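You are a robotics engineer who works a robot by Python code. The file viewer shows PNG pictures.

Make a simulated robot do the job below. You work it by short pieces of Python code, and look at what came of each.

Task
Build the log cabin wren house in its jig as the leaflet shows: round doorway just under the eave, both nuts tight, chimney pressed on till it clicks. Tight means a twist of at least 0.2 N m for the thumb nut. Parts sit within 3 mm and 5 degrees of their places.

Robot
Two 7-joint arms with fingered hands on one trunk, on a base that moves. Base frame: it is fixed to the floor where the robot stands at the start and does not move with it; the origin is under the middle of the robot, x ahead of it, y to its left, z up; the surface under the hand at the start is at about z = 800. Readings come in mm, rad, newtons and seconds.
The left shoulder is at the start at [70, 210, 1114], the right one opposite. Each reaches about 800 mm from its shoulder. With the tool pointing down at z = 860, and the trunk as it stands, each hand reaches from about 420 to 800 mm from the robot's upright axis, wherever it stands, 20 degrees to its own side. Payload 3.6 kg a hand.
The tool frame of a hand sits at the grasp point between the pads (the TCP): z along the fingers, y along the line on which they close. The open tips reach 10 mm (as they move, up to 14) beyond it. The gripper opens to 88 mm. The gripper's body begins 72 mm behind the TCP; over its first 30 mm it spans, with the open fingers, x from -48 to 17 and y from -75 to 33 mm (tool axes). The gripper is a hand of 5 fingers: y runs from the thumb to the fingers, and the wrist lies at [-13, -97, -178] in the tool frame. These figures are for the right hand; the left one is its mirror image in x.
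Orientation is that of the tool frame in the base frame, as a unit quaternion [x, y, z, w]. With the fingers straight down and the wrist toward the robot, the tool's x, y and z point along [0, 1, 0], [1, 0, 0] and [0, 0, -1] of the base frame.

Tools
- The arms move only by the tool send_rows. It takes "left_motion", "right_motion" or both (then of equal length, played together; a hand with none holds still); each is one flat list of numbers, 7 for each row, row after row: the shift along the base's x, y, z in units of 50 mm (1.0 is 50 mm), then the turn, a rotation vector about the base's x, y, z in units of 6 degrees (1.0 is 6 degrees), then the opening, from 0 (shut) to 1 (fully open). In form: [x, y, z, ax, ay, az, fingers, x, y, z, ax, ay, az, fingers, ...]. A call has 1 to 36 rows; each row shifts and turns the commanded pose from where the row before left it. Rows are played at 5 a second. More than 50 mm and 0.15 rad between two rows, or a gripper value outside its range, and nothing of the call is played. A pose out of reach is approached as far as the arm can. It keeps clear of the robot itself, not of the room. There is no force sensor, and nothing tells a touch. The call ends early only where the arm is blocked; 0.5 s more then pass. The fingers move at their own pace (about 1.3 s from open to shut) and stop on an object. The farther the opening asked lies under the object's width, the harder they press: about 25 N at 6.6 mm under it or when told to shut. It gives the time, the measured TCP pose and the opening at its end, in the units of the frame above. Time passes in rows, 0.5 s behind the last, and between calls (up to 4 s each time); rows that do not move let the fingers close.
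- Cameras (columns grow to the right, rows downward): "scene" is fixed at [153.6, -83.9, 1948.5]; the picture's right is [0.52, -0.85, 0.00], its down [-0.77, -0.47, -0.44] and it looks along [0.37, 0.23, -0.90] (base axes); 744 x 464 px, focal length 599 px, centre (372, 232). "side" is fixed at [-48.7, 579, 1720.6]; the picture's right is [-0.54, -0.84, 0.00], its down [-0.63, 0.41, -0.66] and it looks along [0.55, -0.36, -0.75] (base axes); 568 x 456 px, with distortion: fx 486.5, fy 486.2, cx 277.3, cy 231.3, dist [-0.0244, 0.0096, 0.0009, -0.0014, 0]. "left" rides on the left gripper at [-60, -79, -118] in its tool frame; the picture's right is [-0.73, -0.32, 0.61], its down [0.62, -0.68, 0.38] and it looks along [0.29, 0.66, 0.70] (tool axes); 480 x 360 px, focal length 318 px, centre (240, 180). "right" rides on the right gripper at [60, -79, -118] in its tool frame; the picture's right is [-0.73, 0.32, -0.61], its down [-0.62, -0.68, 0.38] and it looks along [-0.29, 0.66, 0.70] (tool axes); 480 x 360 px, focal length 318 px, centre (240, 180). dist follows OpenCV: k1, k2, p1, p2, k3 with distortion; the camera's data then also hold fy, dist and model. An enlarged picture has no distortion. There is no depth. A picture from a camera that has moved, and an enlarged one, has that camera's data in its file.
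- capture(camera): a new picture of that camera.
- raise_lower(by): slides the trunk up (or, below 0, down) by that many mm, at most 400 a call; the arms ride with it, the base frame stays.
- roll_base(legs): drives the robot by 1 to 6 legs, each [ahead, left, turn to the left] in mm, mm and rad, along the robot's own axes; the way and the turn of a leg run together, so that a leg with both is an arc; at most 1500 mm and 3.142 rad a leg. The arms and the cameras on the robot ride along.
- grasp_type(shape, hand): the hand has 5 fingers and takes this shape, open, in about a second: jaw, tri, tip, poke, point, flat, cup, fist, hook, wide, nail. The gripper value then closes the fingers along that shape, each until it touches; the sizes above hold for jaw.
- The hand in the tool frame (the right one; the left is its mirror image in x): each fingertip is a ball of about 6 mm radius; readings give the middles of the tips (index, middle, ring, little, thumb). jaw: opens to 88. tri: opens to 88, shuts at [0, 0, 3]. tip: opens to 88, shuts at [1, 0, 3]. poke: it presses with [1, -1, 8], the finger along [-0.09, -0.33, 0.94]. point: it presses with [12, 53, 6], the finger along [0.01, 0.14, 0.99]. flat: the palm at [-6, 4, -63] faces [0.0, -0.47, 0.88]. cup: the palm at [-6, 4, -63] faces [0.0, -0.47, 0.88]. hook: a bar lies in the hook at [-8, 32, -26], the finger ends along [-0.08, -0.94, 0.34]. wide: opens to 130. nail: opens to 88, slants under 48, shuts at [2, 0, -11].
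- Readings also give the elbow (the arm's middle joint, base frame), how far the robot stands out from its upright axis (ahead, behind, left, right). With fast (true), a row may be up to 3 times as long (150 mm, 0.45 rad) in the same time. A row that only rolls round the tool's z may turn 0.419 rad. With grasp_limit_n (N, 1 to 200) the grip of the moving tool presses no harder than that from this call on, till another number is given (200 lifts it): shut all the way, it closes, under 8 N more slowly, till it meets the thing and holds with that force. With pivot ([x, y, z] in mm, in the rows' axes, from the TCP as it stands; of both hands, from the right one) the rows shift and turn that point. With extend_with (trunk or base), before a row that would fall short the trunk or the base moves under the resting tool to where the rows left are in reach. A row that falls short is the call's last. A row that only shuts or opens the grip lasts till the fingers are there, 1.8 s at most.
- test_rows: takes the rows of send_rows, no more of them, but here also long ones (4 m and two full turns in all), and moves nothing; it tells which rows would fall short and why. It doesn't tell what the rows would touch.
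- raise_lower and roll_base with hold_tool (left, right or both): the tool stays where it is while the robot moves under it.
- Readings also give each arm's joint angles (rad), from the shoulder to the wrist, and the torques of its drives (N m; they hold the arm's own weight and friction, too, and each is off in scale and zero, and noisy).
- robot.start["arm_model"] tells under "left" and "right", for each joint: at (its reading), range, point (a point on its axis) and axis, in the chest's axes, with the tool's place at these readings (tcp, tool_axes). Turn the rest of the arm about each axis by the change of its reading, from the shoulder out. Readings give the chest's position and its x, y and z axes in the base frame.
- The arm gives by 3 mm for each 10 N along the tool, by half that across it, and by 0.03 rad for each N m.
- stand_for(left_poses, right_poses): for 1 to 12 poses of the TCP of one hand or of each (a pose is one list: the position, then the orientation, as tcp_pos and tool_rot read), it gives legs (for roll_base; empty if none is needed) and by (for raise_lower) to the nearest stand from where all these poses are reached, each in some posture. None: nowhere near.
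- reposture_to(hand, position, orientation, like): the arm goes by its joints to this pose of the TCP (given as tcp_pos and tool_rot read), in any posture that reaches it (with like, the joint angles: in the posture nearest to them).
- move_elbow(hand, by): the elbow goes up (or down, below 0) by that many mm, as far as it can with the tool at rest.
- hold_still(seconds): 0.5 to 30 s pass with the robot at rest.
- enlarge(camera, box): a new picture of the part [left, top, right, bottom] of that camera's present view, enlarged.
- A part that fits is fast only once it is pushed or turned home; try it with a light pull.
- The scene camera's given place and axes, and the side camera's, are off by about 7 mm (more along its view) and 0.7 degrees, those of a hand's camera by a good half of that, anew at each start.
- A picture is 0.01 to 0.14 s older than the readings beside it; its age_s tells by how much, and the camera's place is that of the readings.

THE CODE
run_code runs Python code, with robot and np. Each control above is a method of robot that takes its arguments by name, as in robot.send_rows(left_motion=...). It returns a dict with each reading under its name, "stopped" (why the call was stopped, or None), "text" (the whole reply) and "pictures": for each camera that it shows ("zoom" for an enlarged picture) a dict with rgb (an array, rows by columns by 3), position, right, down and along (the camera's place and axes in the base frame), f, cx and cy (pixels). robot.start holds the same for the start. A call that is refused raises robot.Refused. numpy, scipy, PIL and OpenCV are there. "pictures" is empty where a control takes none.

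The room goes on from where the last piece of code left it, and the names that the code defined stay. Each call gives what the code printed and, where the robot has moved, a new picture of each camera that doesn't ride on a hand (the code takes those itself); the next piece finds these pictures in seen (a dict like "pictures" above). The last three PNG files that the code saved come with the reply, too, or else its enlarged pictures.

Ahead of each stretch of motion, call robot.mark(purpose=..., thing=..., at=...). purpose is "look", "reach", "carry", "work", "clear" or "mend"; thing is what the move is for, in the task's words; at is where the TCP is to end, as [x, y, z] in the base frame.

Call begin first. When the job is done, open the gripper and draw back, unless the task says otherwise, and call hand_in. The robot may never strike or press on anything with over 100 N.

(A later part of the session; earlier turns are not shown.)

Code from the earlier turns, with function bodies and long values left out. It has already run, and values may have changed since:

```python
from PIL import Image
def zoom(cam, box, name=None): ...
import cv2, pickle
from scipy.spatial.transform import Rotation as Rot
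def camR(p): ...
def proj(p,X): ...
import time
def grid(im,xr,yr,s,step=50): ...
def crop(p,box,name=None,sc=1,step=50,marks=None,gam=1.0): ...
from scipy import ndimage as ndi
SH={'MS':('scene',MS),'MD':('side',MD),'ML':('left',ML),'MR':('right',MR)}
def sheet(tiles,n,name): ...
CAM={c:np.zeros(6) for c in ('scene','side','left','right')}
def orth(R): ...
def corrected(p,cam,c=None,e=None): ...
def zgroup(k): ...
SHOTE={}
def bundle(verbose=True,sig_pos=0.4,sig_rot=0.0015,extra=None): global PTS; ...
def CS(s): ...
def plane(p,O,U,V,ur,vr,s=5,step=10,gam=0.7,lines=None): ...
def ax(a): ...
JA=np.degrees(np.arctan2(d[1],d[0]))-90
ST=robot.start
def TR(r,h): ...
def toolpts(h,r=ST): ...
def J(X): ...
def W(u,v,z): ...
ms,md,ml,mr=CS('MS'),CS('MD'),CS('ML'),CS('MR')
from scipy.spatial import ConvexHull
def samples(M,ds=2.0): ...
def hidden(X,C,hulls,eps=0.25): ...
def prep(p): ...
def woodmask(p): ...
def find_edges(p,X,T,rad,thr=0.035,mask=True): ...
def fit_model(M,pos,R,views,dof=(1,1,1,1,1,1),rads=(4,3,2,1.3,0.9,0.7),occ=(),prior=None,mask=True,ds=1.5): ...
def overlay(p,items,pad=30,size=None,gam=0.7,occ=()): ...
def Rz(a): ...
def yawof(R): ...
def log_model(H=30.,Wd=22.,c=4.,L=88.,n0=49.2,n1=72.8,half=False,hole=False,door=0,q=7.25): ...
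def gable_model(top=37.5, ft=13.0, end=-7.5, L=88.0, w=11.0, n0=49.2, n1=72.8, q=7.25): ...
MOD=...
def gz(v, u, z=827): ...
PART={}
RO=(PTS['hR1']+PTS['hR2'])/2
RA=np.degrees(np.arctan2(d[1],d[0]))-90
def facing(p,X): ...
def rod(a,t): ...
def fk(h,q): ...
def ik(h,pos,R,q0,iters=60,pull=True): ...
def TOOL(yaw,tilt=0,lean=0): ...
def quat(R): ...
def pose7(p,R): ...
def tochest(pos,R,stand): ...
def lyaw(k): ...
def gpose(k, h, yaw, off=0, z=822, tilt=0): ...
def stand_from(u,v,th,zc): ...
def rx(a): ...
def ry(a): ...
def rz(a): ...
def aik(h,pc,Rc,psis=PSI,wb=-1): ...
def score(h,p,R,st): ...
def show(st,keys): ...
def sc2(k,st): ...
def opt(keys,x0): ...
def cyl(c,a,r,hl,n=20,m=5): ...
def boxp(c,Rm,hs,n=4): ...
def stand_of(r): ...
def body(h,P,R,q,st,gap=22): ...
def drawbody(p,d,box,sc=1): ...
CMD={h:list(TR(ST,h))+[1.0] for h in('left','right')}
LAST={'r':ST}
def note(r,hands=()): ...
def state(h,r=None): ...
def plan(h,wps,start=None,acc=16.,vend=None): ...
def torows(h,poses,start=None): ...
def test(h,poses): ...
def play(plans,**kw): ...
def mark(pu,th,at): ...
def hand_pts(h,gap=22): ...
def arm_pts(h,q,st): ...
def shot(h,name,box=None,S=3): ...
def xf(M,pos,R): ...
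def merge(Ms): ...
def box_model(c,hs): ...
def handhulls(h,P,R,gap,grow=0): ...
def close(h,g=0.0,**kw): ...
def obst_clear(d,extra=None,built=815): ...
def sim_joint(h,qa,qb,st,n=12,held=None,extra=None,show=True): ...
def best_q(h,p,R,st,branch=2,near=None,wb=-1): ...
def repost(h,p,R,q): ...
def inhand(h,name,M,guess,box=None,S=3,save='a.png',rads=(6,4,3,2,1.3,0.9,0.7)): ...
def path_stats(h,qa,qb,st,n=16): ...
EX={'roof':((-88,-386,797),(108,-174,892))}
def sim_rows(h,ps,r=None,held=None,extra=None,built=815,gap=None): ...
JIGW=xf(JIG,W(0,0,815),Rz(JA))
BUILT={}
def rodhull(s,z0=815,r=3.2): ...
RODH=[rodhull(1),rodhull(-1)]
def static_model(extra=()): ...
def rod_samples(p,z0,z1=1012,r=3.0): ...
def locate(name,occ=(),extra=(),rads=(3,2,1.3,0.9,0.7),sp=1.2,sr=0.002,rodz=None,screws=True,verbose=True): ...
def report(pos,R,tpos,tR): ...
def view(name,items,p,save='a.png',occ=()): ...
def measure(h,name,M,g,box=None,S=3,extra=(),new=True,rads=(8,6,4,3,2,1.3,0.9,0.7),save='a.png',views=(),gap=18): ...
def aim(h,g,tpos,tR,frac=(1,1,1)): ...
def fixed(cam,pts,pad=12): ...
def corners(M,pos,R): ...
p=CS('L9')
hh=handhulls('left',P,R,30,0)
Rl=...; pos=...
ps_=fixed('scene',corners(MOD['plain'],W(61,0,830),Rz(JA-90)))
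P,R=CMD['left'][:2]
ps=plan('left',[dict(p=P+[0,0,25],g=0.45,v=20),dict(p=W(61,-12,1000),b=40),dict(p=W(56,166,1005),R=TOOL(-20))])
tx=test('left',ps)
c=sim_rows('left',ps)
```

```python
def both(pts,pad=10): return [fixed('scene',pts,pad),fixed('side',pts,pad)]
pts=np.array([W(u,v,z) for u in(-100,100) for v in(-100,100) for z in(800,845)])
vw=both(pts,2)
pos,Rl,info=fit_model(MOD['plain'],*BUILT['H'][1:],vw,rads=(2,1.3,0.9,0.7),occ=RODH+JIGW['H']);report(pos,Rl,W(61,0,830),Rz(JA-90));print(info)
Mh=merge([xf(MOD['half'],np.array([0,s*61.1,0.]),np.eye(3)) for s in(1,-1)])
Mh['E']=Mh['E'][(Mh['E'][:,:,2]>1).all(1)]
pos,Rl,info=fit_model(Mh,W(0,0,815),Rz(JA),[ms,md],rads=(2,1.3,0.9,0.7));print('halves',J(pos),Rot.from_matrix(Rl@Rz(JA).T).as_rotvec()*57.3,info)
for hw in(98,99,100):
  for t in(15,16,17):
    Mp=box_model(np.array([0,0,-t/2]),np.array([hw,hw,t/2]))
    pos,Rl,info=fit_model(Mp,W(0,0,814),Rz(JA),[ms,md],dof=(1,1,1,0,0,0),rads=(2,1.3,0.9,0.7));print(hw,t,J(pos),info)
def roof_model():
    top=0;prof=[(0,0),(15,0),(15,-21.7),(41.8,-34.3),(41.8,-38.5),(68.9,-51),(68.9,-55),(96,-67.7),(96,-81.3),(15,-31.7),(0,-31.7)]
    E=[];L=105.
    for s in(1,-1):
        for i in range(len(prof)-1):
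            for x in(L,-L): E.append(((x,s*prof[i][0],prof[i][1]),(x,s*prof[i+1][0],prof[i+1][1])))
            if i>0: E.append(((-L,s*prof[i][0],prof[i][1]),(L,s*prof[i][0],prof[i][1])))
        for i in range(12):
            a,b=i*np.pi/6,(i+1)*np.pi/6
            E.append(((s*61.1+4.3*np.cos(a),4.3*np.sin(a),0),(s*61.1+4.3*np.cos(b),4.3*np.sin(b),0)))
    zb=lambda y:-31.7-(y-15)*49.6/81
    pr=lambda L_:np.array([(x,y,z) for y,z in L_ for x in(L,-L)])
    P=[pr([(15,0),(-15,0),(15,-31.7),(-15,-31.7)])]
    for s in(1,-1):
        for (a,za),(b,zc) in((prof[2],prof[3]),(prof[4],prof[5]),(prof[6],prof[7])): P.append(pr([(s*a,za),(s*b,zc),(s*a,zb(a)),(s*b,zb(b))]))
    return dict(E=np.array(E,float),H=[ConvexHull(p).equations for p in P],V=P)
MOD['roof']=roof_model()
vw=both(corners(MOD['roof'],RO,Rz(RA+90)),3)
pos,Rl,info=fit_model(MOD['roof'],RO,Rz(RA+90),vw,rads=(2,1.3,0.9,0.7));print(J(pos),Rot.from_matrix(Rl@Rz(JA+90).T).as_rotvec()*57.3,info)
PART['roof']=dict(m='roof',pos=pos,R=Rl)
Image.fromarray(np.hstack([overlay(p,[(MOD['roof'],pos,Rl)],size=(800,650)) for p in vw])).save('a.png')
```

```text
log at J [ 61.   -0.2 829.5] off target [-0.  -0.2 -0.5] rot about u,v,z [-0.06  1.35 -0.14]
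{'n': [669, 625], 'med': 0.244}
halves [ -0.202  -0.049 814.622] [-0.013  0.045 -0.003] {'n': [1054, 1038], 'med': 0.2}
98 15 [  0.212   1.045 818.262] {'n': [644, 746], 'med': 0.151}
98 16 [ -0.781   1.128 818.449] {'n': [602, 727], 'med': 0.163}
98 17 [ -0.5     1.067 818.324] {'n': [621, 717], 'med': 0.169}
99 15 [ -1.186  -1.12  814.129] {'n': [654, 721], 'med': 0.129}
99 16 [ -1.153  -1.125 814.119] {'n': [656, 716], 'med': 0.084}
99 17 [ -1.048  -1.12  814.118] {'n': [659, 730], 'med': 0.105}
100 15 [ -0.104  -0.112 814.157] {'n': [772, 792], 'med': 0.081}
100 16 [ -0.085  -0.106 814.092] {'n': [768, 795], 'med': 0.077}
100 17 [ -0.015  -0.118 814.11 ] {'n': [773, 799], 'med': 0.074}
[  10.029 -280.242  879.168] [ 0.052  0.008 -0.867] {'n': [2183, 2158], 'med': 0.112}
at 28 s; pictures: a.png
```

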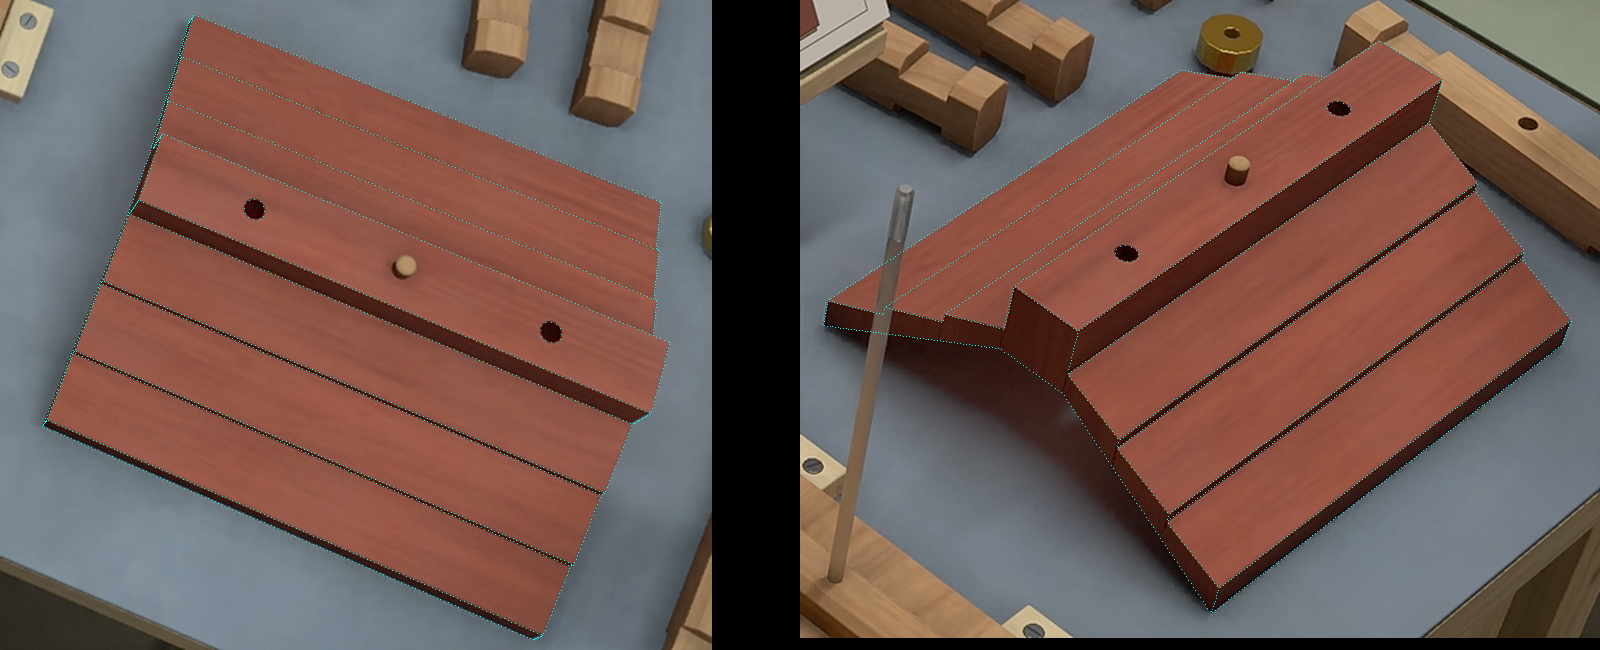

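```python
JIG=merge([xf(MOD['half'],np.array([0,s*61.1,0.5]),np.eye(3)) for s in(1,-1)]+[box_model(np.array([0,0,-8.]),np.array([100.15,100.15,8]))])
JIGW=xf(JIG,W(-0.1,-0.1,814.1),Rz(JA));BUILT['H']=(MOD['plain'],W(61.2,-0.1,829.1),Rz(JA-90.1))
def ZC(step): return 829.1+14.5*(step-2)
def resync(r):
    for h in CMD: CMD[h][0],CMD[h][1]=TR(r,h)
def leg_to(u,v,th):
    x,y,t=LAST['r']['robot x, y, heading'];X=W(u,v,0);d=Rz(np.degrees(t)).T@(X-[x,y,0]);a=np.radians(JA+th)-t
    V=np.eye(2) if abs(a)<1e-4 else np.array([[np.sin(a),-(1-np.cos(a))],[1-np.cos(a),np.sin(a)]])/a
    w=np.linalg.solve(V,d[:2]);return [float(w[0]),float(w[1]),float(a)]
def where(r=None):
    r=r or LAST['r'];x,y,t=r['robot x, y, heading'];print('base J',J(np.array([x,y,0.])).round(0),round(np.degrees(t)-JA,1),'chest z',r['chest position'][2],r['stands out'])
gJ=gpose('J','right',lyaw('J')+90,0,z=817)
lg=leg_to(-398,-176,25);print(lg)
mark('reach','front wall log, first course',gJ[0])
r=note(robot.raise_lower(by=50))
r=note(robot.roll_base(legs=[lg]));resync(r);where();state('left');state('right')
```

```text
[64.47749628151685, -197.28080747770667, 0.5835017425154128]
base J [-397. -180.    0.] 25.3 chest z 1166.6 [576.0, 267.0, 543.0, 582.0]
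left t 31.8 tcpJ [ -28.9  256.5 1055.6] err [0. 0. 0.] rot [0. 0. 0.] gap 38.8 q [ 2.22  1.08 -2.13  2.03  1.38 -0.99  0.81] marg 0.43 elbowJ [-409.  334. 1255.] chest z 1166.6
right t 31.8 tcpJ [ 182.5 -311.7  989.4] err [0. 0. 0.] rot [0. 0. 0.] gap 87.7 q [ 1.19  1.52 -1.17  2.11  1.17 -1.07  0.69] marg 0.34 elbowJ [ -78. -597. 1163.] chest z 1166.6
at 32 s; pictures: scene, side
```

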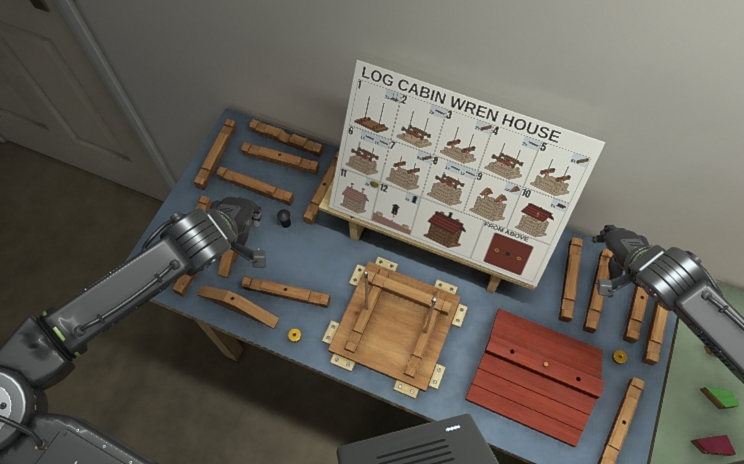

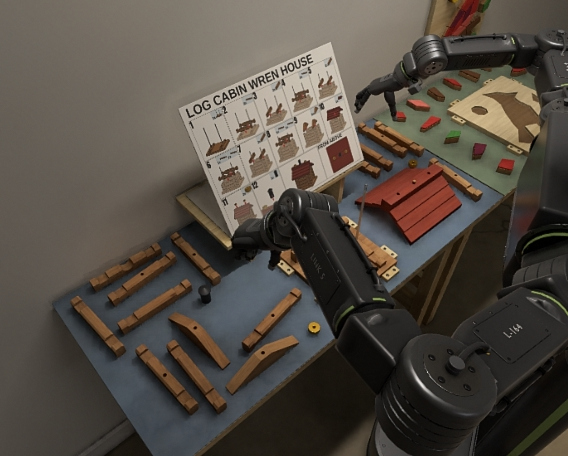

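```python
gJ=gpose('J','right',lyaw('J')+90,0,z=817)
ps=plan('right',[dict(p=gJ[0]+[0,-10,90],R=gJ[1],g=0.45,b=40),dict(p=gJ[0]+[0,0,35],v=30)])
ps2=plan('right',[dict(p=gJ[0]),dict(p=gJ[0]+[0,0,50],b=30),dict(p=W(90,-300,935),b=60),dict(p=W(-70,-200,940),R=TOOL(20),b=50),dict(p=W(-70,0,900),R=TOOL(0),b=30),dict(p=W(-61,0,835))],start=ps[-1])
print(len(ps),len(ps2),test('right',ps+ps2));print(sim_rows('right',ps,extra=EX));print(sim_rows('right',ps+ps2,extra=EX))
```

```text
14 25 right hand would fall short: row 25, 26, 27, 28, 29, 30, 31, 32, 33, 34, 35, 36 (row 25: joint 4 at its end (1 is at the shoulder); short by 12.0 mm and 0.087 rad; another posture of the arm reaches the last pose; with extend_with the robot looks for a place from which the rows are in reach)
({'wall': (50, 'wrist'), 'shelf': (33, 'fing'), 'leaf': (29, 'fing'), 'table': (48, 'fing'), 'rodL': (257, 'palm'), 'rodR': (170, 'palm'), 'roof': (83, 'thumb')}, np.float64(0.23))
({'wall': (50, 'wrist'), 'shelf': (33, 'fing'), 'leaf': (29, 'fing'), 'table': (14, 'fing'), 'rodL': (41, 'palm'), 'rodR': (19, 'palm'), 'roof': (19, 'fing')}, np.float64(-216.9))
at 32 s; pictures: scene, side
```

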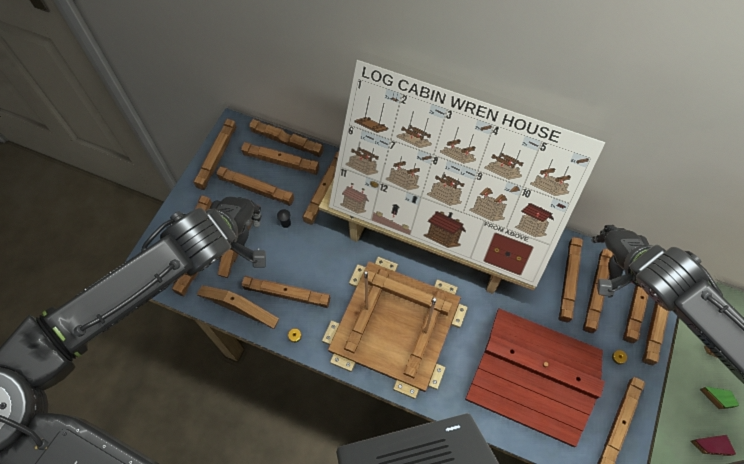

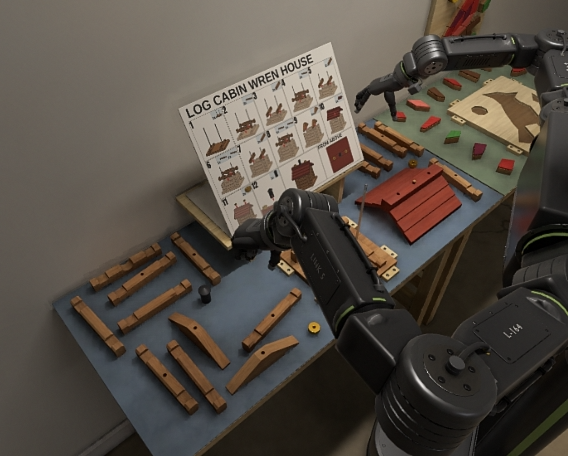

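```python
PS3=np.radians(np.arange(50,176,7.5))
def margins(h,ps,st):
    o=[]
    for p,R,g in ps:
        ss=[s for s in aik(h,*tochest(p,R,st),psis=PS3) if s[2][1]<1.57]
        b=max(ss,key=lambda s:s[0]) if ss else None
        o.append((round(b[0],2),round(np.degrees(b[1])),b[3]+1) if b else None)
    return ' '.join('far' if x is None else '%.2f/%d/j%d'%x for x in o)
st=stand_of(LAST['r'])
heldc=boxp([0,0,5],np.eye(3),(88,11,15),7)
routes={'high':[dict(p=W(110,-290,990),R=TOOL(75),b=60),dict(p=W(50,-100,1060),R=TOOL(45),b=60),dict(p=W(-61,0,1060),R=TOOL(15),b=30),dict(p=W(-61,0,900),R=TOOL(0))],
'low':[dict(p=W(110,-280,935),R=TOOL(90),b=60),dict(p=W(0,-150,915),R=TOOL(75),b=60),dict(p=W(-75,-70,885),R=TOOL(50),b=40),dict(p=W(-70,0,870),R=TOOL(5),b=20)]}
for nm,wp in routes.items():
    ps2=plan('right',[dict(p=gJ[0]),dict(p=gJ[0]+[0,0,50],b=30)]+wp+[dict(p=W(-61,0,835),R=TOOL(0))],start=ps[-1])
    print(nm,len(ps2),test('right',ps+ps2));print(margins('right',ps2[5:],st))
```

```text
high 23 every row is in reach
0.48/102/j6 0.47/95/j6 0.40/88/j6 0.35/88/j4 0.25/80/j4 0.19/80/j4 0.17/88/j4 0.17/102/j4 0.17/110/j4 0.19/125/j4 0.25/140/j4 0.31/148/j4 0.31/148/j6 0.26/148/j2 0.18/140/j6 0.19/140/j2 0.15/140/j2 0.15/140/j2
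low 23 right hand would fall short: row 28 (row 28: joint 4 at its end (1 is at the shoulder); short by 33.0 mm and 0.14 rad; another posture of the arm reaches the last pose; with extend_with the robot looks for a place from which the rows are in reach)
0.46/102/j6 0.53/102/j3 0.51/95/j6 0.36/88/j4 0.24/72/j4 0.13/65/j4 0.06/65/j4 0.01/65/j4 -0.01/72/j4 0.03/95/j4 0.07/118/j4 0.12/125/j4 0.19/140/j4 0.22/140/j3 0.22/140/j6 0.18/140/j2 0.15/140/j2 0.15/140/j2
at 32 s; pictures: scene, side
```

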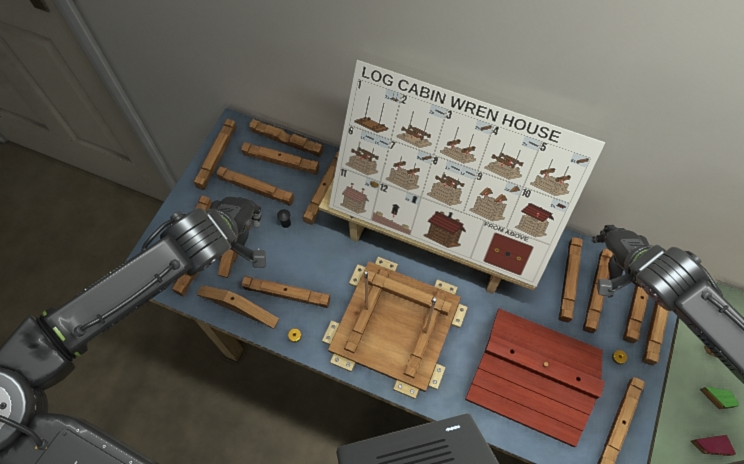

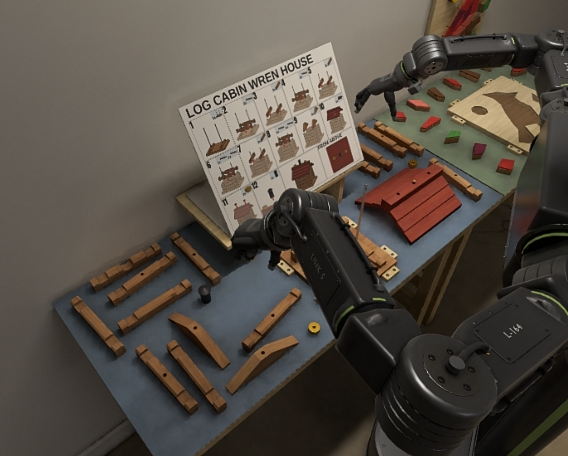

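```python
def obst_clear(d,extra=None,built=815):
    out={}
    def upd(k,v,part):
        if k not in out or v<out[k][0]: out[k]=(round(float(v)),part)
    def dbox(P,lo,hi):
        e=np.maximum(np.maximum(np.array(lo)-P,P-np.array(hi)),0);return np.linalg.norm(e,axis=1).min()
    for part,X in d.items():
        P=J(X)
        upd('wall',(342-P[:,0]).min(),part)
        upd('shelf',dbox(P,(130,-219,897),(340,219,911)),part)
        a=np.array([287-136,1174-912.]);l=np.linalg.norm(a);a/=l
        Q=np.stack([(P[:,0]-136)*a[0]+(P[:,2]-912)*a[1],P[:,1],(P[:,0]-136)*a[1]-(P[:,2]-912)*a[0]],1)
        upd('leaf',dbox(Q,(0,-223,0),(l,201,200)),part)
        if part not in('log','fing','thumb'): upd('table',dbox(P,(-140,-1500,760),(342,570,797)),part)
        for s,nm in((1,'rodL'),(-1,'rodR')):
            eq=ConvexHull(P).equations if part not in('fing','ring','thumb') else None
            zz=np.arange(built,1015,4.);Rp=np.stack([0*zz,0*zz+s*61,zz],1)
            dd=(Rp@eq[:,:3].T+eq[:,3]).max(1).min() if eq is not None else np.linalg.norm(P[:,None]-Rp[None],axis=2).min()
            upd(nm+('_log' if part=='log' else ''),dd-3,part)
        for nm,(lo,hi) in (extra or {}).items(): upd(nm,dbox(P,lo,hi),part)
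    return out
def check(h,ps,held=None,extra=None,lim=6,ignore=()):
    tx=test(h,ps);c,m=sim_rows(h,ps,held=held,extra=extra)
    near={k:v for k,v in c.items() if v[0]<40};print(len(ps),'rows;',tx,'; near',near,'margin',m)
    return 'every row' in tx and all(v[0]>=lim for k,v in c.items() if k not in ignore)
def refit_part(k,views=None,rads=(3,2,1.3,0.9,0.7),occ=()):
    a=PART[k];M=MOD[a['m']];views=views or [fixed('scene',corners(M,a['pos'],a['R']),6)]
    pos,R,info=fit_model(M,a['pos'],a['R'],views,dof=(1,1,0,0,0,1),rads=rads,occ=occ)
    print(k,'moved by',(Rz(JA).T@(pos-a['pos'])).round(1),round(yawof(R)-yawof(a['R']),1),info);return pos,R,views
def pregrasp_look(h,name,k,gap=40,extra=(),save='a.png'):
    """where the part lies as the hand camera sees it, in the frame of the arm's commands"""
    shot(h,name,[110,100,430,360] if h=='left' else [50,100,370,360]);P,R=CMD[h][:2];a=PART[k];M=MOD[a['m']]
    p=CS(name);hh=handhulls(h,P,R,gap,1.0);best=None
    for rads in((5,4,3,2,1.3,0.9,0.7),(3,2,1.3,0.9,0.7)):
        pos,Rl,info=fit_model(M,a['pos'],a['R'],[p],dof=(1,1,1,0,0,1),rads=rads,occ=hh)
        if best is None or sum(info['n'])/(info['med']+.1)>best[0]: best=(sum(info['n'])/(info['med']+.1),pos,Rl,info)
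    _,pos,Rl,info=best
    print(k,'seen off map by',(Rz(JA).T@(pos-a['pos'])).round(1),'yaw',round(yawof(Rl)-yawof(a['R']),2),info,'cam in tool',(R.T@(p['position']-P)).round(1))
    view(name,[(M,pos,Rl)],p,save,hh);return pos,Rl
gJ=gpose('J','right',lyaw('J')+90,14,z=817,tilt=-3)
mark('reach','front wall log, first course',gJ[0])
r=note(robot.grasp_type(shape='tri',hand='right'))
ps=plan('right',[dict(p=gJ[0]+[0,-10,90],R=gJ[1],g=0.45,b=40),dict(p=gJ[0]+[0,0,35],v=30)])
if check('right',ps,extra=EX):
    r=play({'right':ps},grasp_limit_n=8)
    pos,Rl=pregrasp_look('right','R1','J')
```

```text
14 rows; every row is in reach ; near {'wall': (37, 'wrist'), 'shelf': (29, 'fing'), 'leaf': (25, 'fing')} margin 0.21
right t 36.7 tcpJ [ 234.9 -287.7  852.1] err [-2.3  3.   0.1] rot [-0.01  0.19 -0.03] gap 39.0 q [ 1.05  1.06 -1.19  1.23  1.94 -1.19 -1.29] marg 0.22 elbowJ [   3. -505. 1087.] chest z 1165.6
J seen off map by [-1.7 -2.8  1.3] yaw -0.07 {'n': [380], 'med': 0.068} cam in tool [  58.8  -79.2 -117. ]
at 37 s; pictures: scene, side, a.png
```

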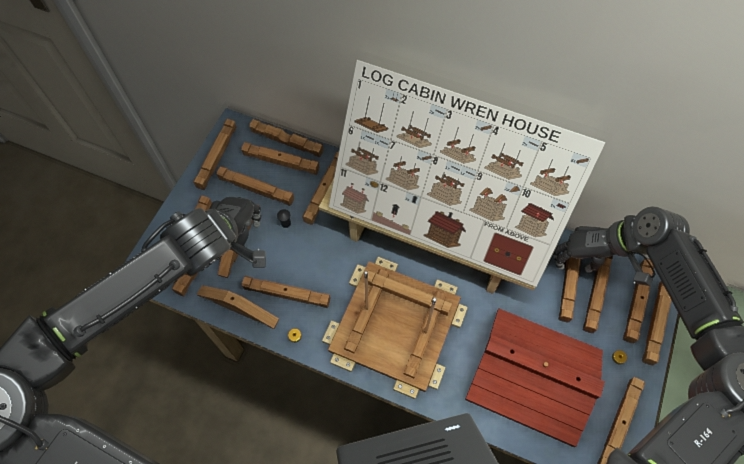

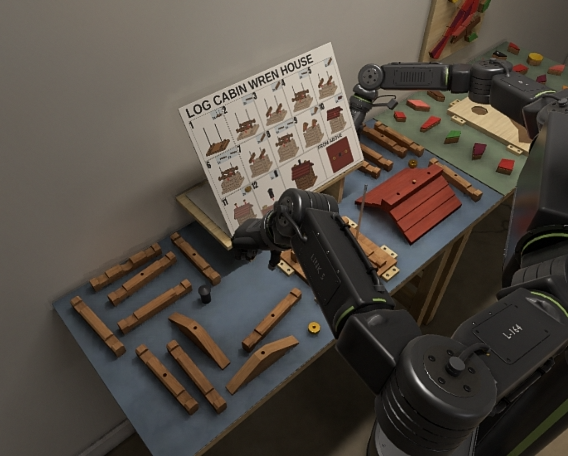

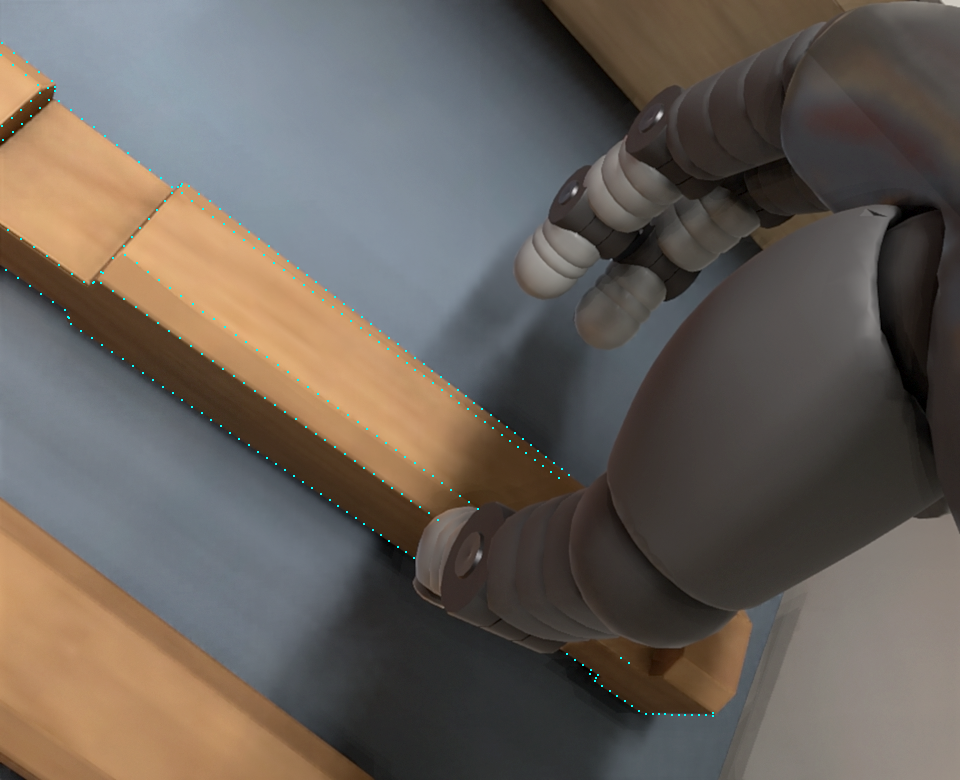

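```python
CT={'left':np.array([-60,-79,-118.]),'right':np.array([60,-79,-118.])}
def tipview(h,name,tips,R,ct,box,sc=3,r=6.0):
    p=dict(CS(name));P=p['position']-R@ct;X=P+np.array(tips)[[0,1,4]]@R.T;uv=proj(p,X);im=crop(p,box,sc=sc,step=0,gam=0.7)
    for a,x in zip(uv,X):
        cv2.circle(im,tuple(((a-box[:2])*sc).astype(int).tolist()),int(r*p['f']/((x-p['position'])@p['along'])*sc),(0,255,0),1)
    return im
for h in CT: 
    c=CAM[h];M=SH['R1' if h=='right' else 'L1'][1];Rt=CMD['right'][1] if h=='right' else gpose('H','left',0,-13,z=817,tilt=5)[1]
    CT[h]=CT[h]+Rt.T@camR(M).T@c[:3];print(h,CT[h])
tl=[[-7.6,28.2,3.2],[7.7,26.9,2.6],[0,0,0],[0,0,0],[0.2,-28.9,3.1]];print(LAST['r']['right_fingertips'])
Image.fromarray(np.hstack([tipview('right','R1',LAST['r']['right_fingertips'],CMD['right'][1],CT['right'],[380,190,700,650],2.2),tipview('left','L1',tl,TOOL(0,5),CT['left'],[300,530,620,990],2.2)])).save('a.png')
```

```text
left [ -58.708  -76.689 -118.394]
right [  58.522  -81.035 -117.481]
[[7.3, 25.9, 3.8], [-7.5, 25.8, 2.9], [-20.0, -6.1, -46.2], [-30.4, -7.5, -52.6], [0.0, -27.8, 3.1]]
at 37 s; pictures: a.png
```

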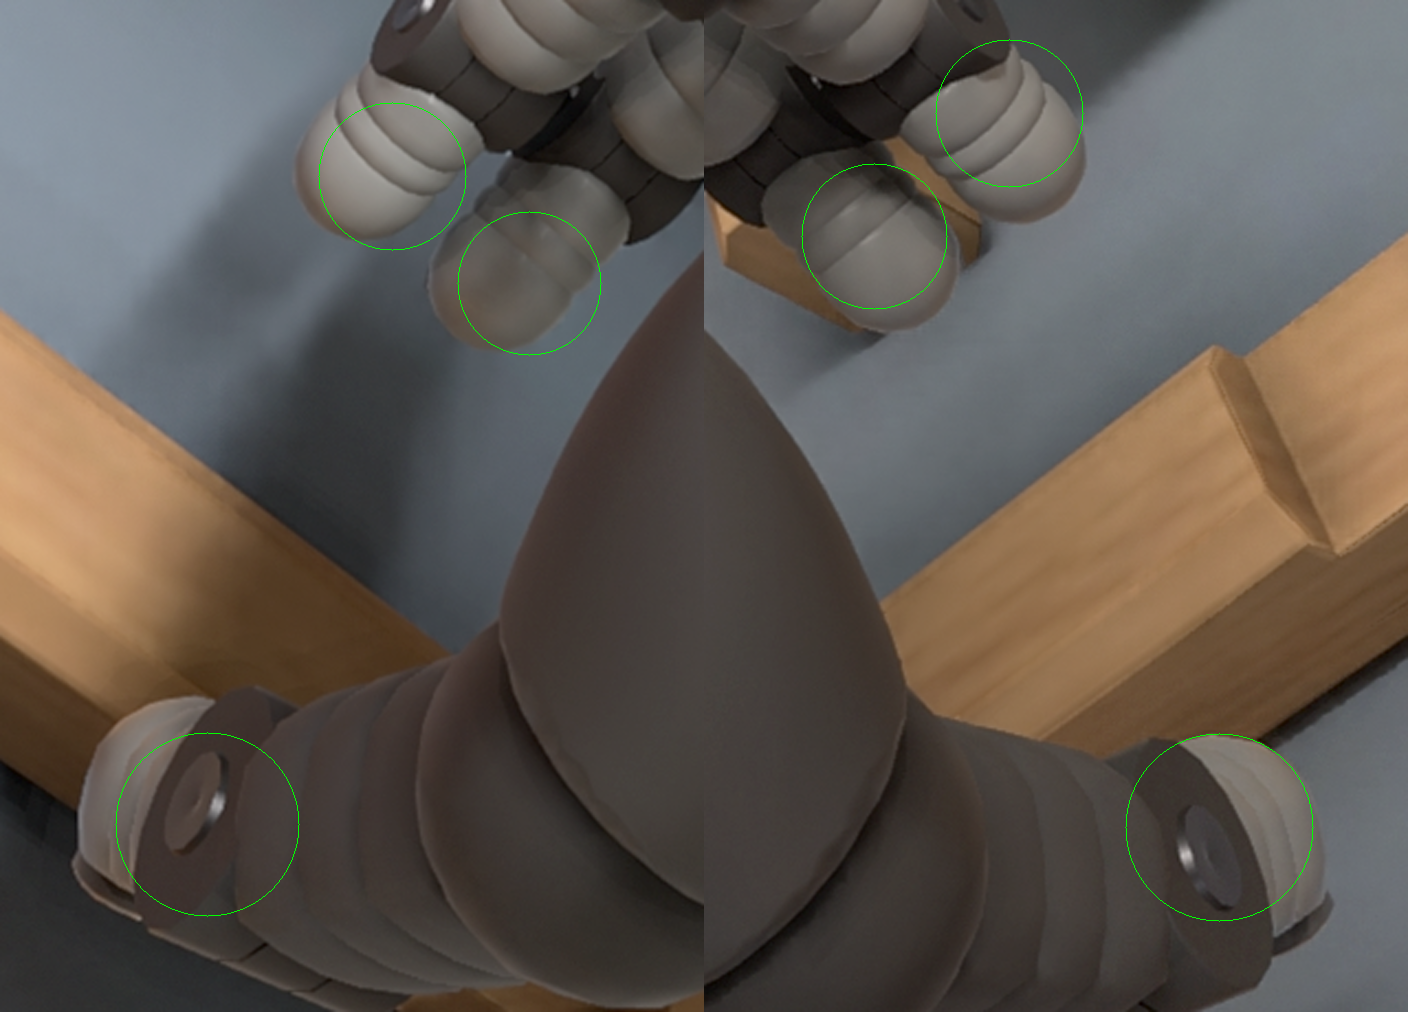

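```python
CT={'left':np.array([-59.0,-75.9,-119.1]),'right':np.array([56.5,-81.6,-117.8])}
def sync_part(h,name,k,pos):
    p=CS(name);P=p['position']-CMD[h][1]@CT[h]-(pos-PART[k]['pos'])
    print('tcp in map vs cmd',(Rz(JA).T@(P-CMD[h][0])).round(1));CMD[h][0]=P
def grab(h,gp,g_open,thing,force=8):
    ps=plan(h,[dict(p=gp[0]+[0,0,22],R=gp[1],g=g_open,b=8,v=14),dict(p=gp[0],v=14)],acc=10)
    mark('reach',thing,gp[0])
    r=play({h:ps+[(gp[0],gp[1],0.0)]},grasp_limit_n=force);print(r[h+'_fingertips']);return r
def gin(k,gp): return (gp[1].T@(PART[k]['pos']-gp[0]),gp[1].T@PART[k]['R'])
sync_part('right','R1','J',pos)
r=grab('right',gJ,0.45,'front wall log, first course')
g=inhand('right','R2',MOD['plain'],gin('J',gJ),box=[0,100,370,360])
```

```text
tcp in map vs cmd [-0.9  4.8 -2.3]
right t 39.2 tcpJ [ 236.9 -294.3  820.8] err [-0.3 -3.7  3.8] rot [-0.01  0.07 -0.03] gap 15.6 q [ 0.99  1.03 -1.19  1.16  1.95 -1.16 -1.36] marg 0.25 elbowJ [   2. -499. 1076.] chest z 1165.6
[[8.4, 11.6, 4.0], [-6.9, 13.3, 3.8], [-20.4, -6.8, -47.0], [-30.0, -7.0, -54.2], [-1.1, -18.2, 3.2]]
in tool [13.6  9.  25.2] turn vs guess (tool axes) [  7.9 -16.4  13.2] {'n': [377], 'med': 0.131}
at 39 s; pictures: scene, side, a.png
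```

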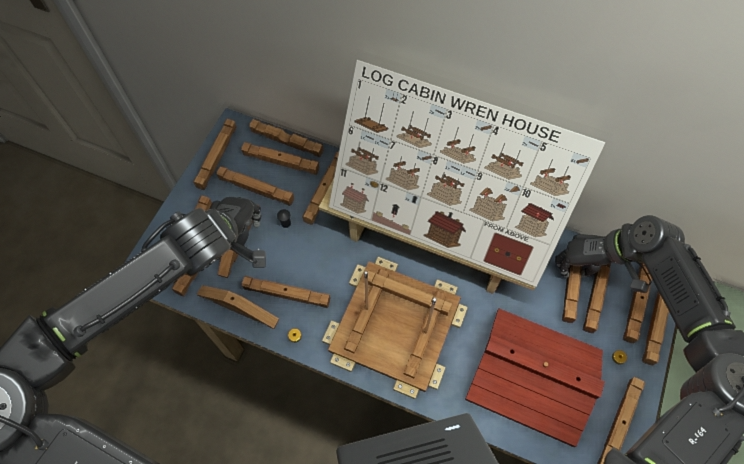

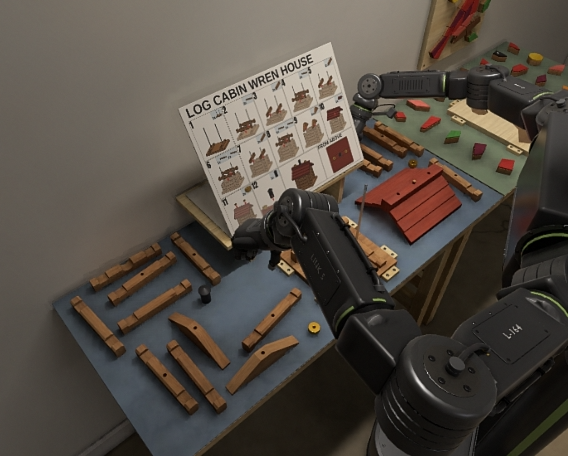

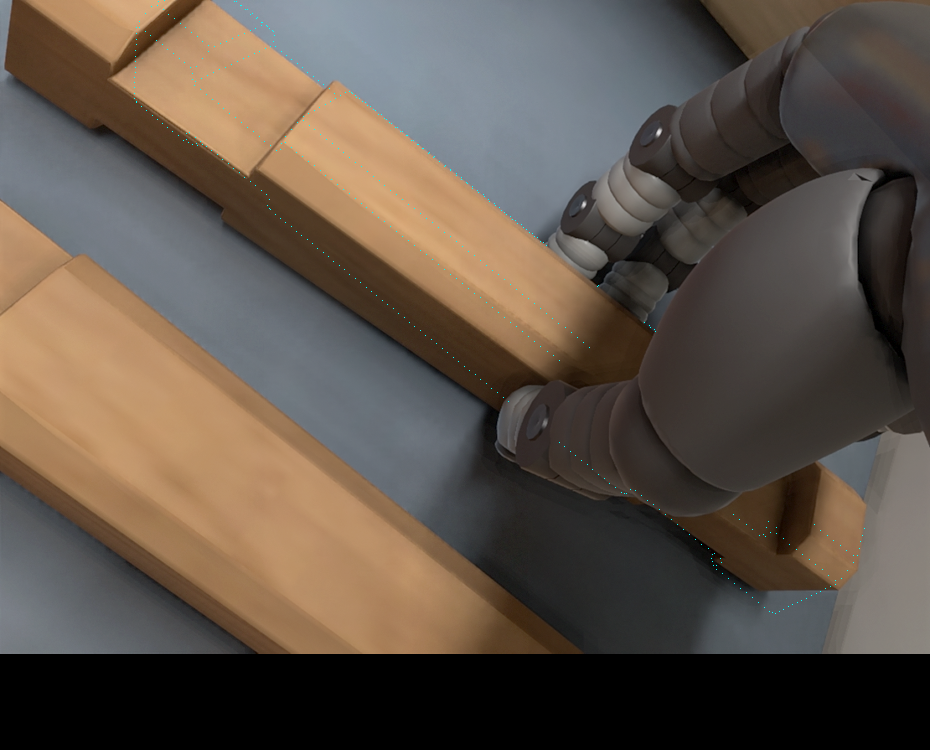

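```python
def edge_score(M,pos,R,views,occ=(),mask=True):
    X0,T0=samples(M,2.0);tot=0;n=0
    for p in views:
        vis=~hidden(X0,R.T@(p['position']-pos),M['H'])
        if len(occ): vis&=~hidden(pos+X0@R.T,p['position'],occ)
        if vis.sum()<3: continue
        X=pos+X0[vis]@R.T;q,nn,ok,w,sc=find_edges(p,X,T0[vis]@R.T,0.7,mask=mask)
        d=np.abs(((proj(p,X)-q)*nn).sum(1))/sc
        cross=np.abs(T0[vis][:,0])<0.5
        tot+=(ok*w**2*np.exp(-0.5*(d/0.3)**2)*(1+cross)).sum();n+=vis.sum()
    return tot
def fit_robust(M,pos,R,views,occ=(),sp=2.0,sr=2.0,n=14,dof=(1,1,1,1,1,1),mask=True):
    rng=np.random.default_rng(0);res=[];df=np.array(dof)
    for i in range(n):
        k=0 if i<2 else 1
        p0=pos+k*rng.normal(0,sp,3)*df[:3];R0_=Rot.from_rotvec(k*np.radians(rng.normal(0,sr,3))*df[3:]).as_matrix()@R
        try: a,B,info=fit_model(M,p0,R0_,views,dof=dof,rads=(2,1.3,0.9) if i==0 else(4,3,2,1.3,0.9),occ=occ,prior=(3*sp,np.radians(3*sr)/1.0),ds=2.5,mask=mask)
        except Exception as e: continue
        res.append((edge_score(M,a,B,views,occ,mask),a,B))
    res.sort(key=lambda x:-x[0]);a,B,info=fit_model(M,res[0][1],res[0][2],views,dof=dof,rads=(0.9,0.7,0.6),occ=occ,mask=mask)
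    info['scores']=[round(x[0]) for x in res[:5]];return a,B,info
def toolcam(h,name):
    """the shot as a camera placed by the commanded pose"""
    p=dict(corrected(prep(SH[name][1]),h));woodmask(p);p['position']=CMD[h][0]+CMD[h][1]@CT[h];return p
def inhand(h,name,M,guess,box=None,S=3,save='a.png',new=True,gap=18):
    if new: shot(h,name,box or ([110,100,480,360] if h=='left' else [0,100,370,360]),S)
    p=toolcam(h,name);P,R=CMD[h][:2];hh=handhulls(h,P,R,gap,1.0)
    pos,Rl,info=fit_robust(M,P+R@guess[0],R@guess[1],[p],occ=hh)
    g=(R.T@(pos-P),R.T@Rl)
    print('in tool',g[0].round(1),'turn vs guess (tool axes)',np.degrees(Rot.from_matrix(g[1]@guess[1].T).as_rotvec()).round(1),info)
    view(name,[(M,pos,Rl)],p,save,hh);return g
t=time.time();g=inhand('right','R2',MOD['plain'],gin('J',gJ),new=False);print(time.time()-t,gin('J',gJ)[0])
```

```text
in tool [14. -3.  8.] turn vs guess (tool axes) [ 0.7  2.3 -2.5] {'n': [418], 'med': 0.118, 'scores': [260, 174, 174, 147, 143]}
4.626009941101074 [14.     0.262  4.993]
at 39 s; pictures: a.png
```

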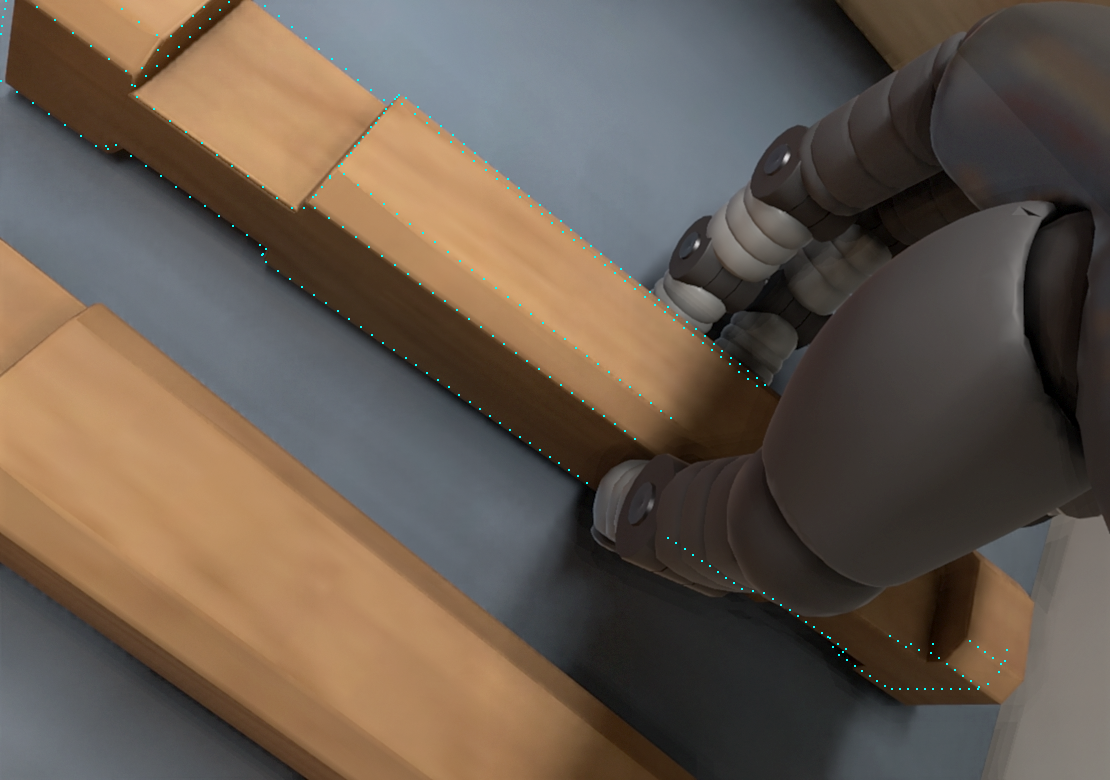

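```python
def handmask(p,h,P,R,gap,grow=22):
    m=np.zeros(p['rgb'].shape[:2],np.uint8)
    for k,v in hand_pts(h,gap).items():
        if k in('cam','brk','flange'): continue
        for pt in np.array_split(v,{'thumb':3,'fing':6,'ring':4}.get(k,1)):
            X=P+pt@R.T;X=X[(X-p['position'])@p['along']>12]
            if len(X)>2: cv2.fillConvexPoly(m,cv2.convexHull(proj(p,X).clip(-5000,5000).astype(np.int32)),1)
    k=max(1,int(grow*p['f']/953));m=cv2.dilate(m,cv2.getStructuringElement(cv2.MORPH_ELLIPSE,(2*k+1,2*k+1)))
    a=cv2.GaussianBlur(p['rgb'],(0,0),1.5).astype(np.float32);wood=(a[...,0]-a[...,2])/(a[...,0]+6)>0.40
    m=m&~ndi.binary_opening(wood,iterations=2)
    m=ndi.binary_opening(m,iterations=3).astype(np.uint8)
    return cv2.dilate(m,np.ones((11,11),np.uint8))
_fe=find_edges if '_fe' not in globals() else _fe
def find_edges(p,X,T,rad,thr=0.035,mask=True):
    q,n,ok,w,sc=_fe(p,X,T,rad,thr,mask)
    if 'ex' in p:
        Hh,Ww=p['ex'].shape
        for a in(q,proj(p,X)):
            g=a.astype(int);ok&=p['ex'][g[:,1].clip(0,Hh-1),g[:,0].clip(0,Ww-1)]==0
    return q,n,ok,w,sc
def fit_robust(M,pos,R,views,occ=(),sp=2.0,sr=2.0,n=14,dof=(1,1,1,1,1,1),mask=True):
    rng=np.random.default_rng(0);res=[];df=np.array(dof);pr=(3*sp,np.radians(3*sr))
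    for i in range(n):
        k=0 if i<3 else 1;c=(pos,R) if i<n*0.6 or not res else max(res,key=lambda x:x[0])[1:]
        a=c[0]+k*rng.normal(0,sp,3)*df[:3];B=Rot.from_rotvec(k*np.radians(rng.normal(0,sr,3))*df[3:]).as_matrix()@c[1]
        try:
            if i%2==0: a,B,info=fit_model(M,a,B,views,dof=df*[1,1,1,0,0,1],rads=(5,3.5,2.5),occ=occ,prior=pr,ds=2.5,mask=mask)
            a,B,info=fit_model(M,a,B,views,dof=dof,rads=(2,1.3,0.9) if i!=3 else (4,3,2,1.3,0.9),occ=occ,prior=pr,ds=2.5,mask=mask)
        except Exception as e: continue
        res.append((edge_score(M,a,B,views,occ,mask),a,B))
    res.sort(key=lambda x:-x[0]);a,B,info=fit_model(M,res[0][1],res[0][2],views,dof=dof,rads=(0.9,0.7,0.6),occ=occ,mask=mask)
    info['scores']=[round(x[0]) for x in res[:5]];return a,B,info
def view(name,items,p,save='a.png',occ=()):
    im=crop(p,[0,0,p['rgb'].shape[1],p['rgb'].shape[0]],step=0,gam=0.75)
    def dots(X,c):
        if not len(X): return
        for a in proj(p,X).astype(int):
            if 0<=a[0]<im.shape[1]-1 and 0<=a[1]<im.shape[0]-1 and not('ex' in p and p['ex'][a[1],a[0]]): im[a[1]:a[1]+2,a[0]:a[0]+2]=c
    if 'dbg' in p: dots(p['dbg'],(0,255,0))
    for M,pos,R in items:
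        X0,_=samples(M,2);X0=X0[~hidden(X0,R.T@(p['position']-pos),M['H'])];X=pos+X0@R.T
        dots(X[~hidden(X,p['position'],list(occ))] if len(occ) else X,(0,255,255))
    if save: Image.fromarray(im).save(save)
    return im
def toolcam(h,name,gap=18):
    raw=SH[name][1];prep(raw);woodmask(raw);raw.pop('ex',None)
    p=dict(corrected(raw,h));p['position']=CMD[h][0]+CMD[h][1]@CT[h];raw['ex']=p['ex']=handmask(p,h,*CMD[h][:2],gap);return p
def inhand(h,name,M,guess,box=None,S=3,save='a.png',new=True,gap=18):
    if new: shot(h,name,box or ([110,80,480,360] if h=='left' else [0,80,370,360]),S)
    p=toolcam(h,name,gap);P,R=CMD[h][:2]
    pos,Rl,info=fit_robust(M,P+R@guess[0],R@guess[1],[p])
    g=(R.T@(pos-P),R.T@Rl)
    print('in tool',g[0].round(1),'turn vs guess (tool axes)',np.degrees(Rot.from_matrix(g[1]@guess[1].T).as_rotvec()).round(1),info)
    view(name,[(M,pos,Rl)],p,save);return g
g=inhand('right','R2',MOD['plain'],gin('J',gJ),new=False)
```

```text
in tool [13.3 -3.8  7.1] turn vs guess (tool axes) [ 1.1 -0.  -1. ] {'n': [404], 'med': 0.073, 'scores': [305, 305, 304, 256, 162]}
at 39 s; pictures: a.png
```

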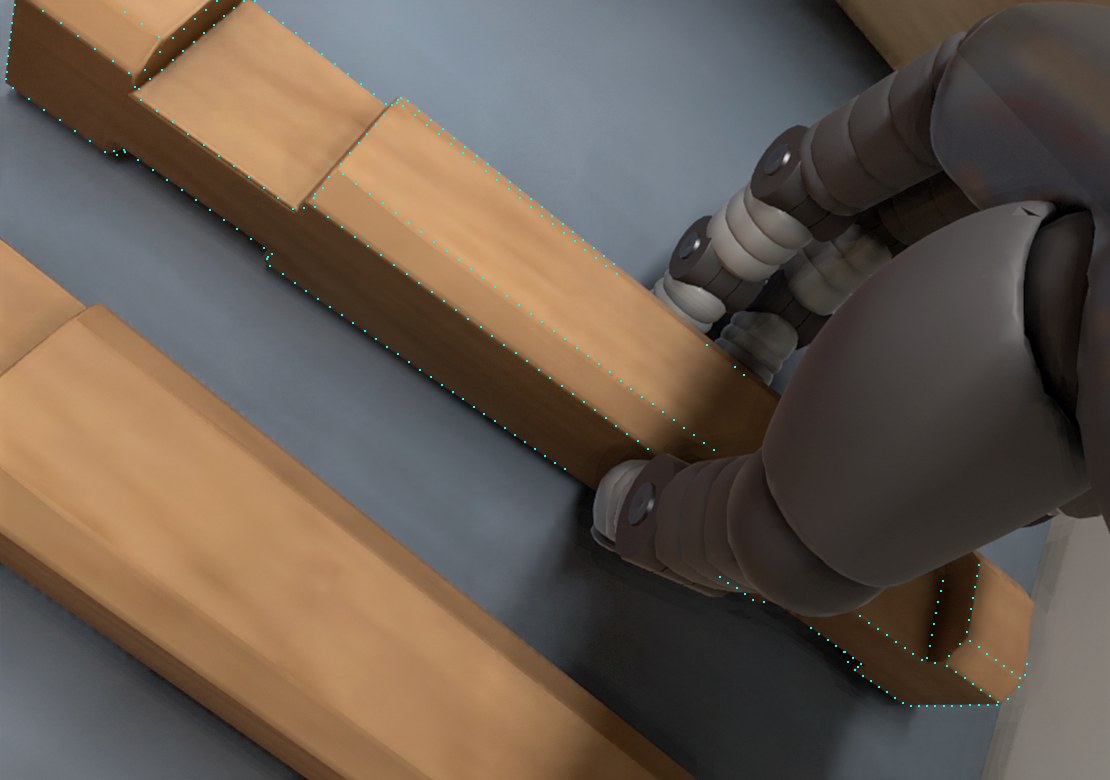

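```python
def heldpts(g,M=None):
    X=boxp([0,0,0],np.eye(3),(88,11,15),7) if M is None else np.vstack([samples(M,12)[0]]+M['V'])
    return g[0]+X@g[1].T
def place_pose(g,R,tpos,yaw):
    """tool pose near R whose held part lies at tpos along yaw (deg, jig axes)"""
    a=(JA+yaw-yawof(R@g[1])+90)%180-90;R2=Rz(a)@R;return tpos-R2@g[0],R2
def measure(h,name,M,g,box=None,S=3,extra=(),new=True,save='a.png',views=(),gap=18,seated=False,sp=2.0):
    if new: shot(h,name,box or ([110,80,480,360] if h=='left' else [0,80,370,360]),S)
    SHOTE.pop(name,None);P,R=CMD[h][:2];p=toolcam(h,name,gap);st_=static_model()['H'] if seated else []
    pos,Rl,info=fit_robust(M,P+R@g[0],R@g[1],[p],occ=RODH+st_,sp=sp)
    gt=(R.T@(pos-P),R.T@Rl);p1=CS(name);pos1=pos+p1['position']-p['position']
    p2=locate(name,occ=[e-[0,0,0,1.0] for e in xf(M,pos1,Rl)['H']],extra=extra,sp=2.5,rads=(5,4,3,2,1.3,0.9,0.7))
    T=camR(p2).T@camR(p);pos=p2['position']+T@(pos-p['position']);Rl=T@Rl
    pos,Rl,info2=fit_model(M,pos,Rl,[p2]+list(views),rads=(0.9,0.7),occ=RODH+st_)
    Pm=p2['position']-R@CT[h];print('in tool',gt[0].round(1),'turn',np.degrees(Rot.from_matrix(gt[1]@g[1].T).as_rotvec()).round(1),info,'| tcp in map vs cmd',(Rz(JA).T@(Pm-P)).round(1))
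    CMD[h][0]=Pm;g=(R.T@(pos-Pm),R.T@Rl)
    view(name,[(M,pos,Rl)],p2,save,RODH+st_)
    return pos,Rl,g
pp,Rp=place_pose(g,TOOL(0,-3),W(-61.1,0,ZC(2)+24),90)
P=CMD['right'][0]
ps=plan('right',[dict(p=P+[0,0,60],b=30),dict(p=W(120,-285,990),R=TOOL(75,-3),b=60),dict(p=W(50,-110,1065),R=TOOL(45,-3),b=60),dict(p=pp*[1,1,0]+[0,0,1065],R=TOOL(10,-3),b=30),dict(p=pp+[0,0,120],R=Rp),dict(p=pp,v=36)])
if check('right',ps,held=heldpts(g),extra=EX):
    mark('carry','front wall log, first course',pp-[0,0,24])
    r=play({'right':ps})
    pos,Rl,g=measure('right','R3',MOD['plain'],g);tR=report(pos,Rl,W(-61.1,0,ZC(2)),Rz(JA-90))
```

```text
21 rows; every row is in reach ; near {'wall': (29, 'log'), 'shelf': (30, 'palm'), 'leaf': (26, 'palm'), 'rodR': (13, 'palm'), 'roof': (5, 'log'), 'rodR_log': (19, 'log')} margin 0.16
at 39 s; pictures: scene, side
```

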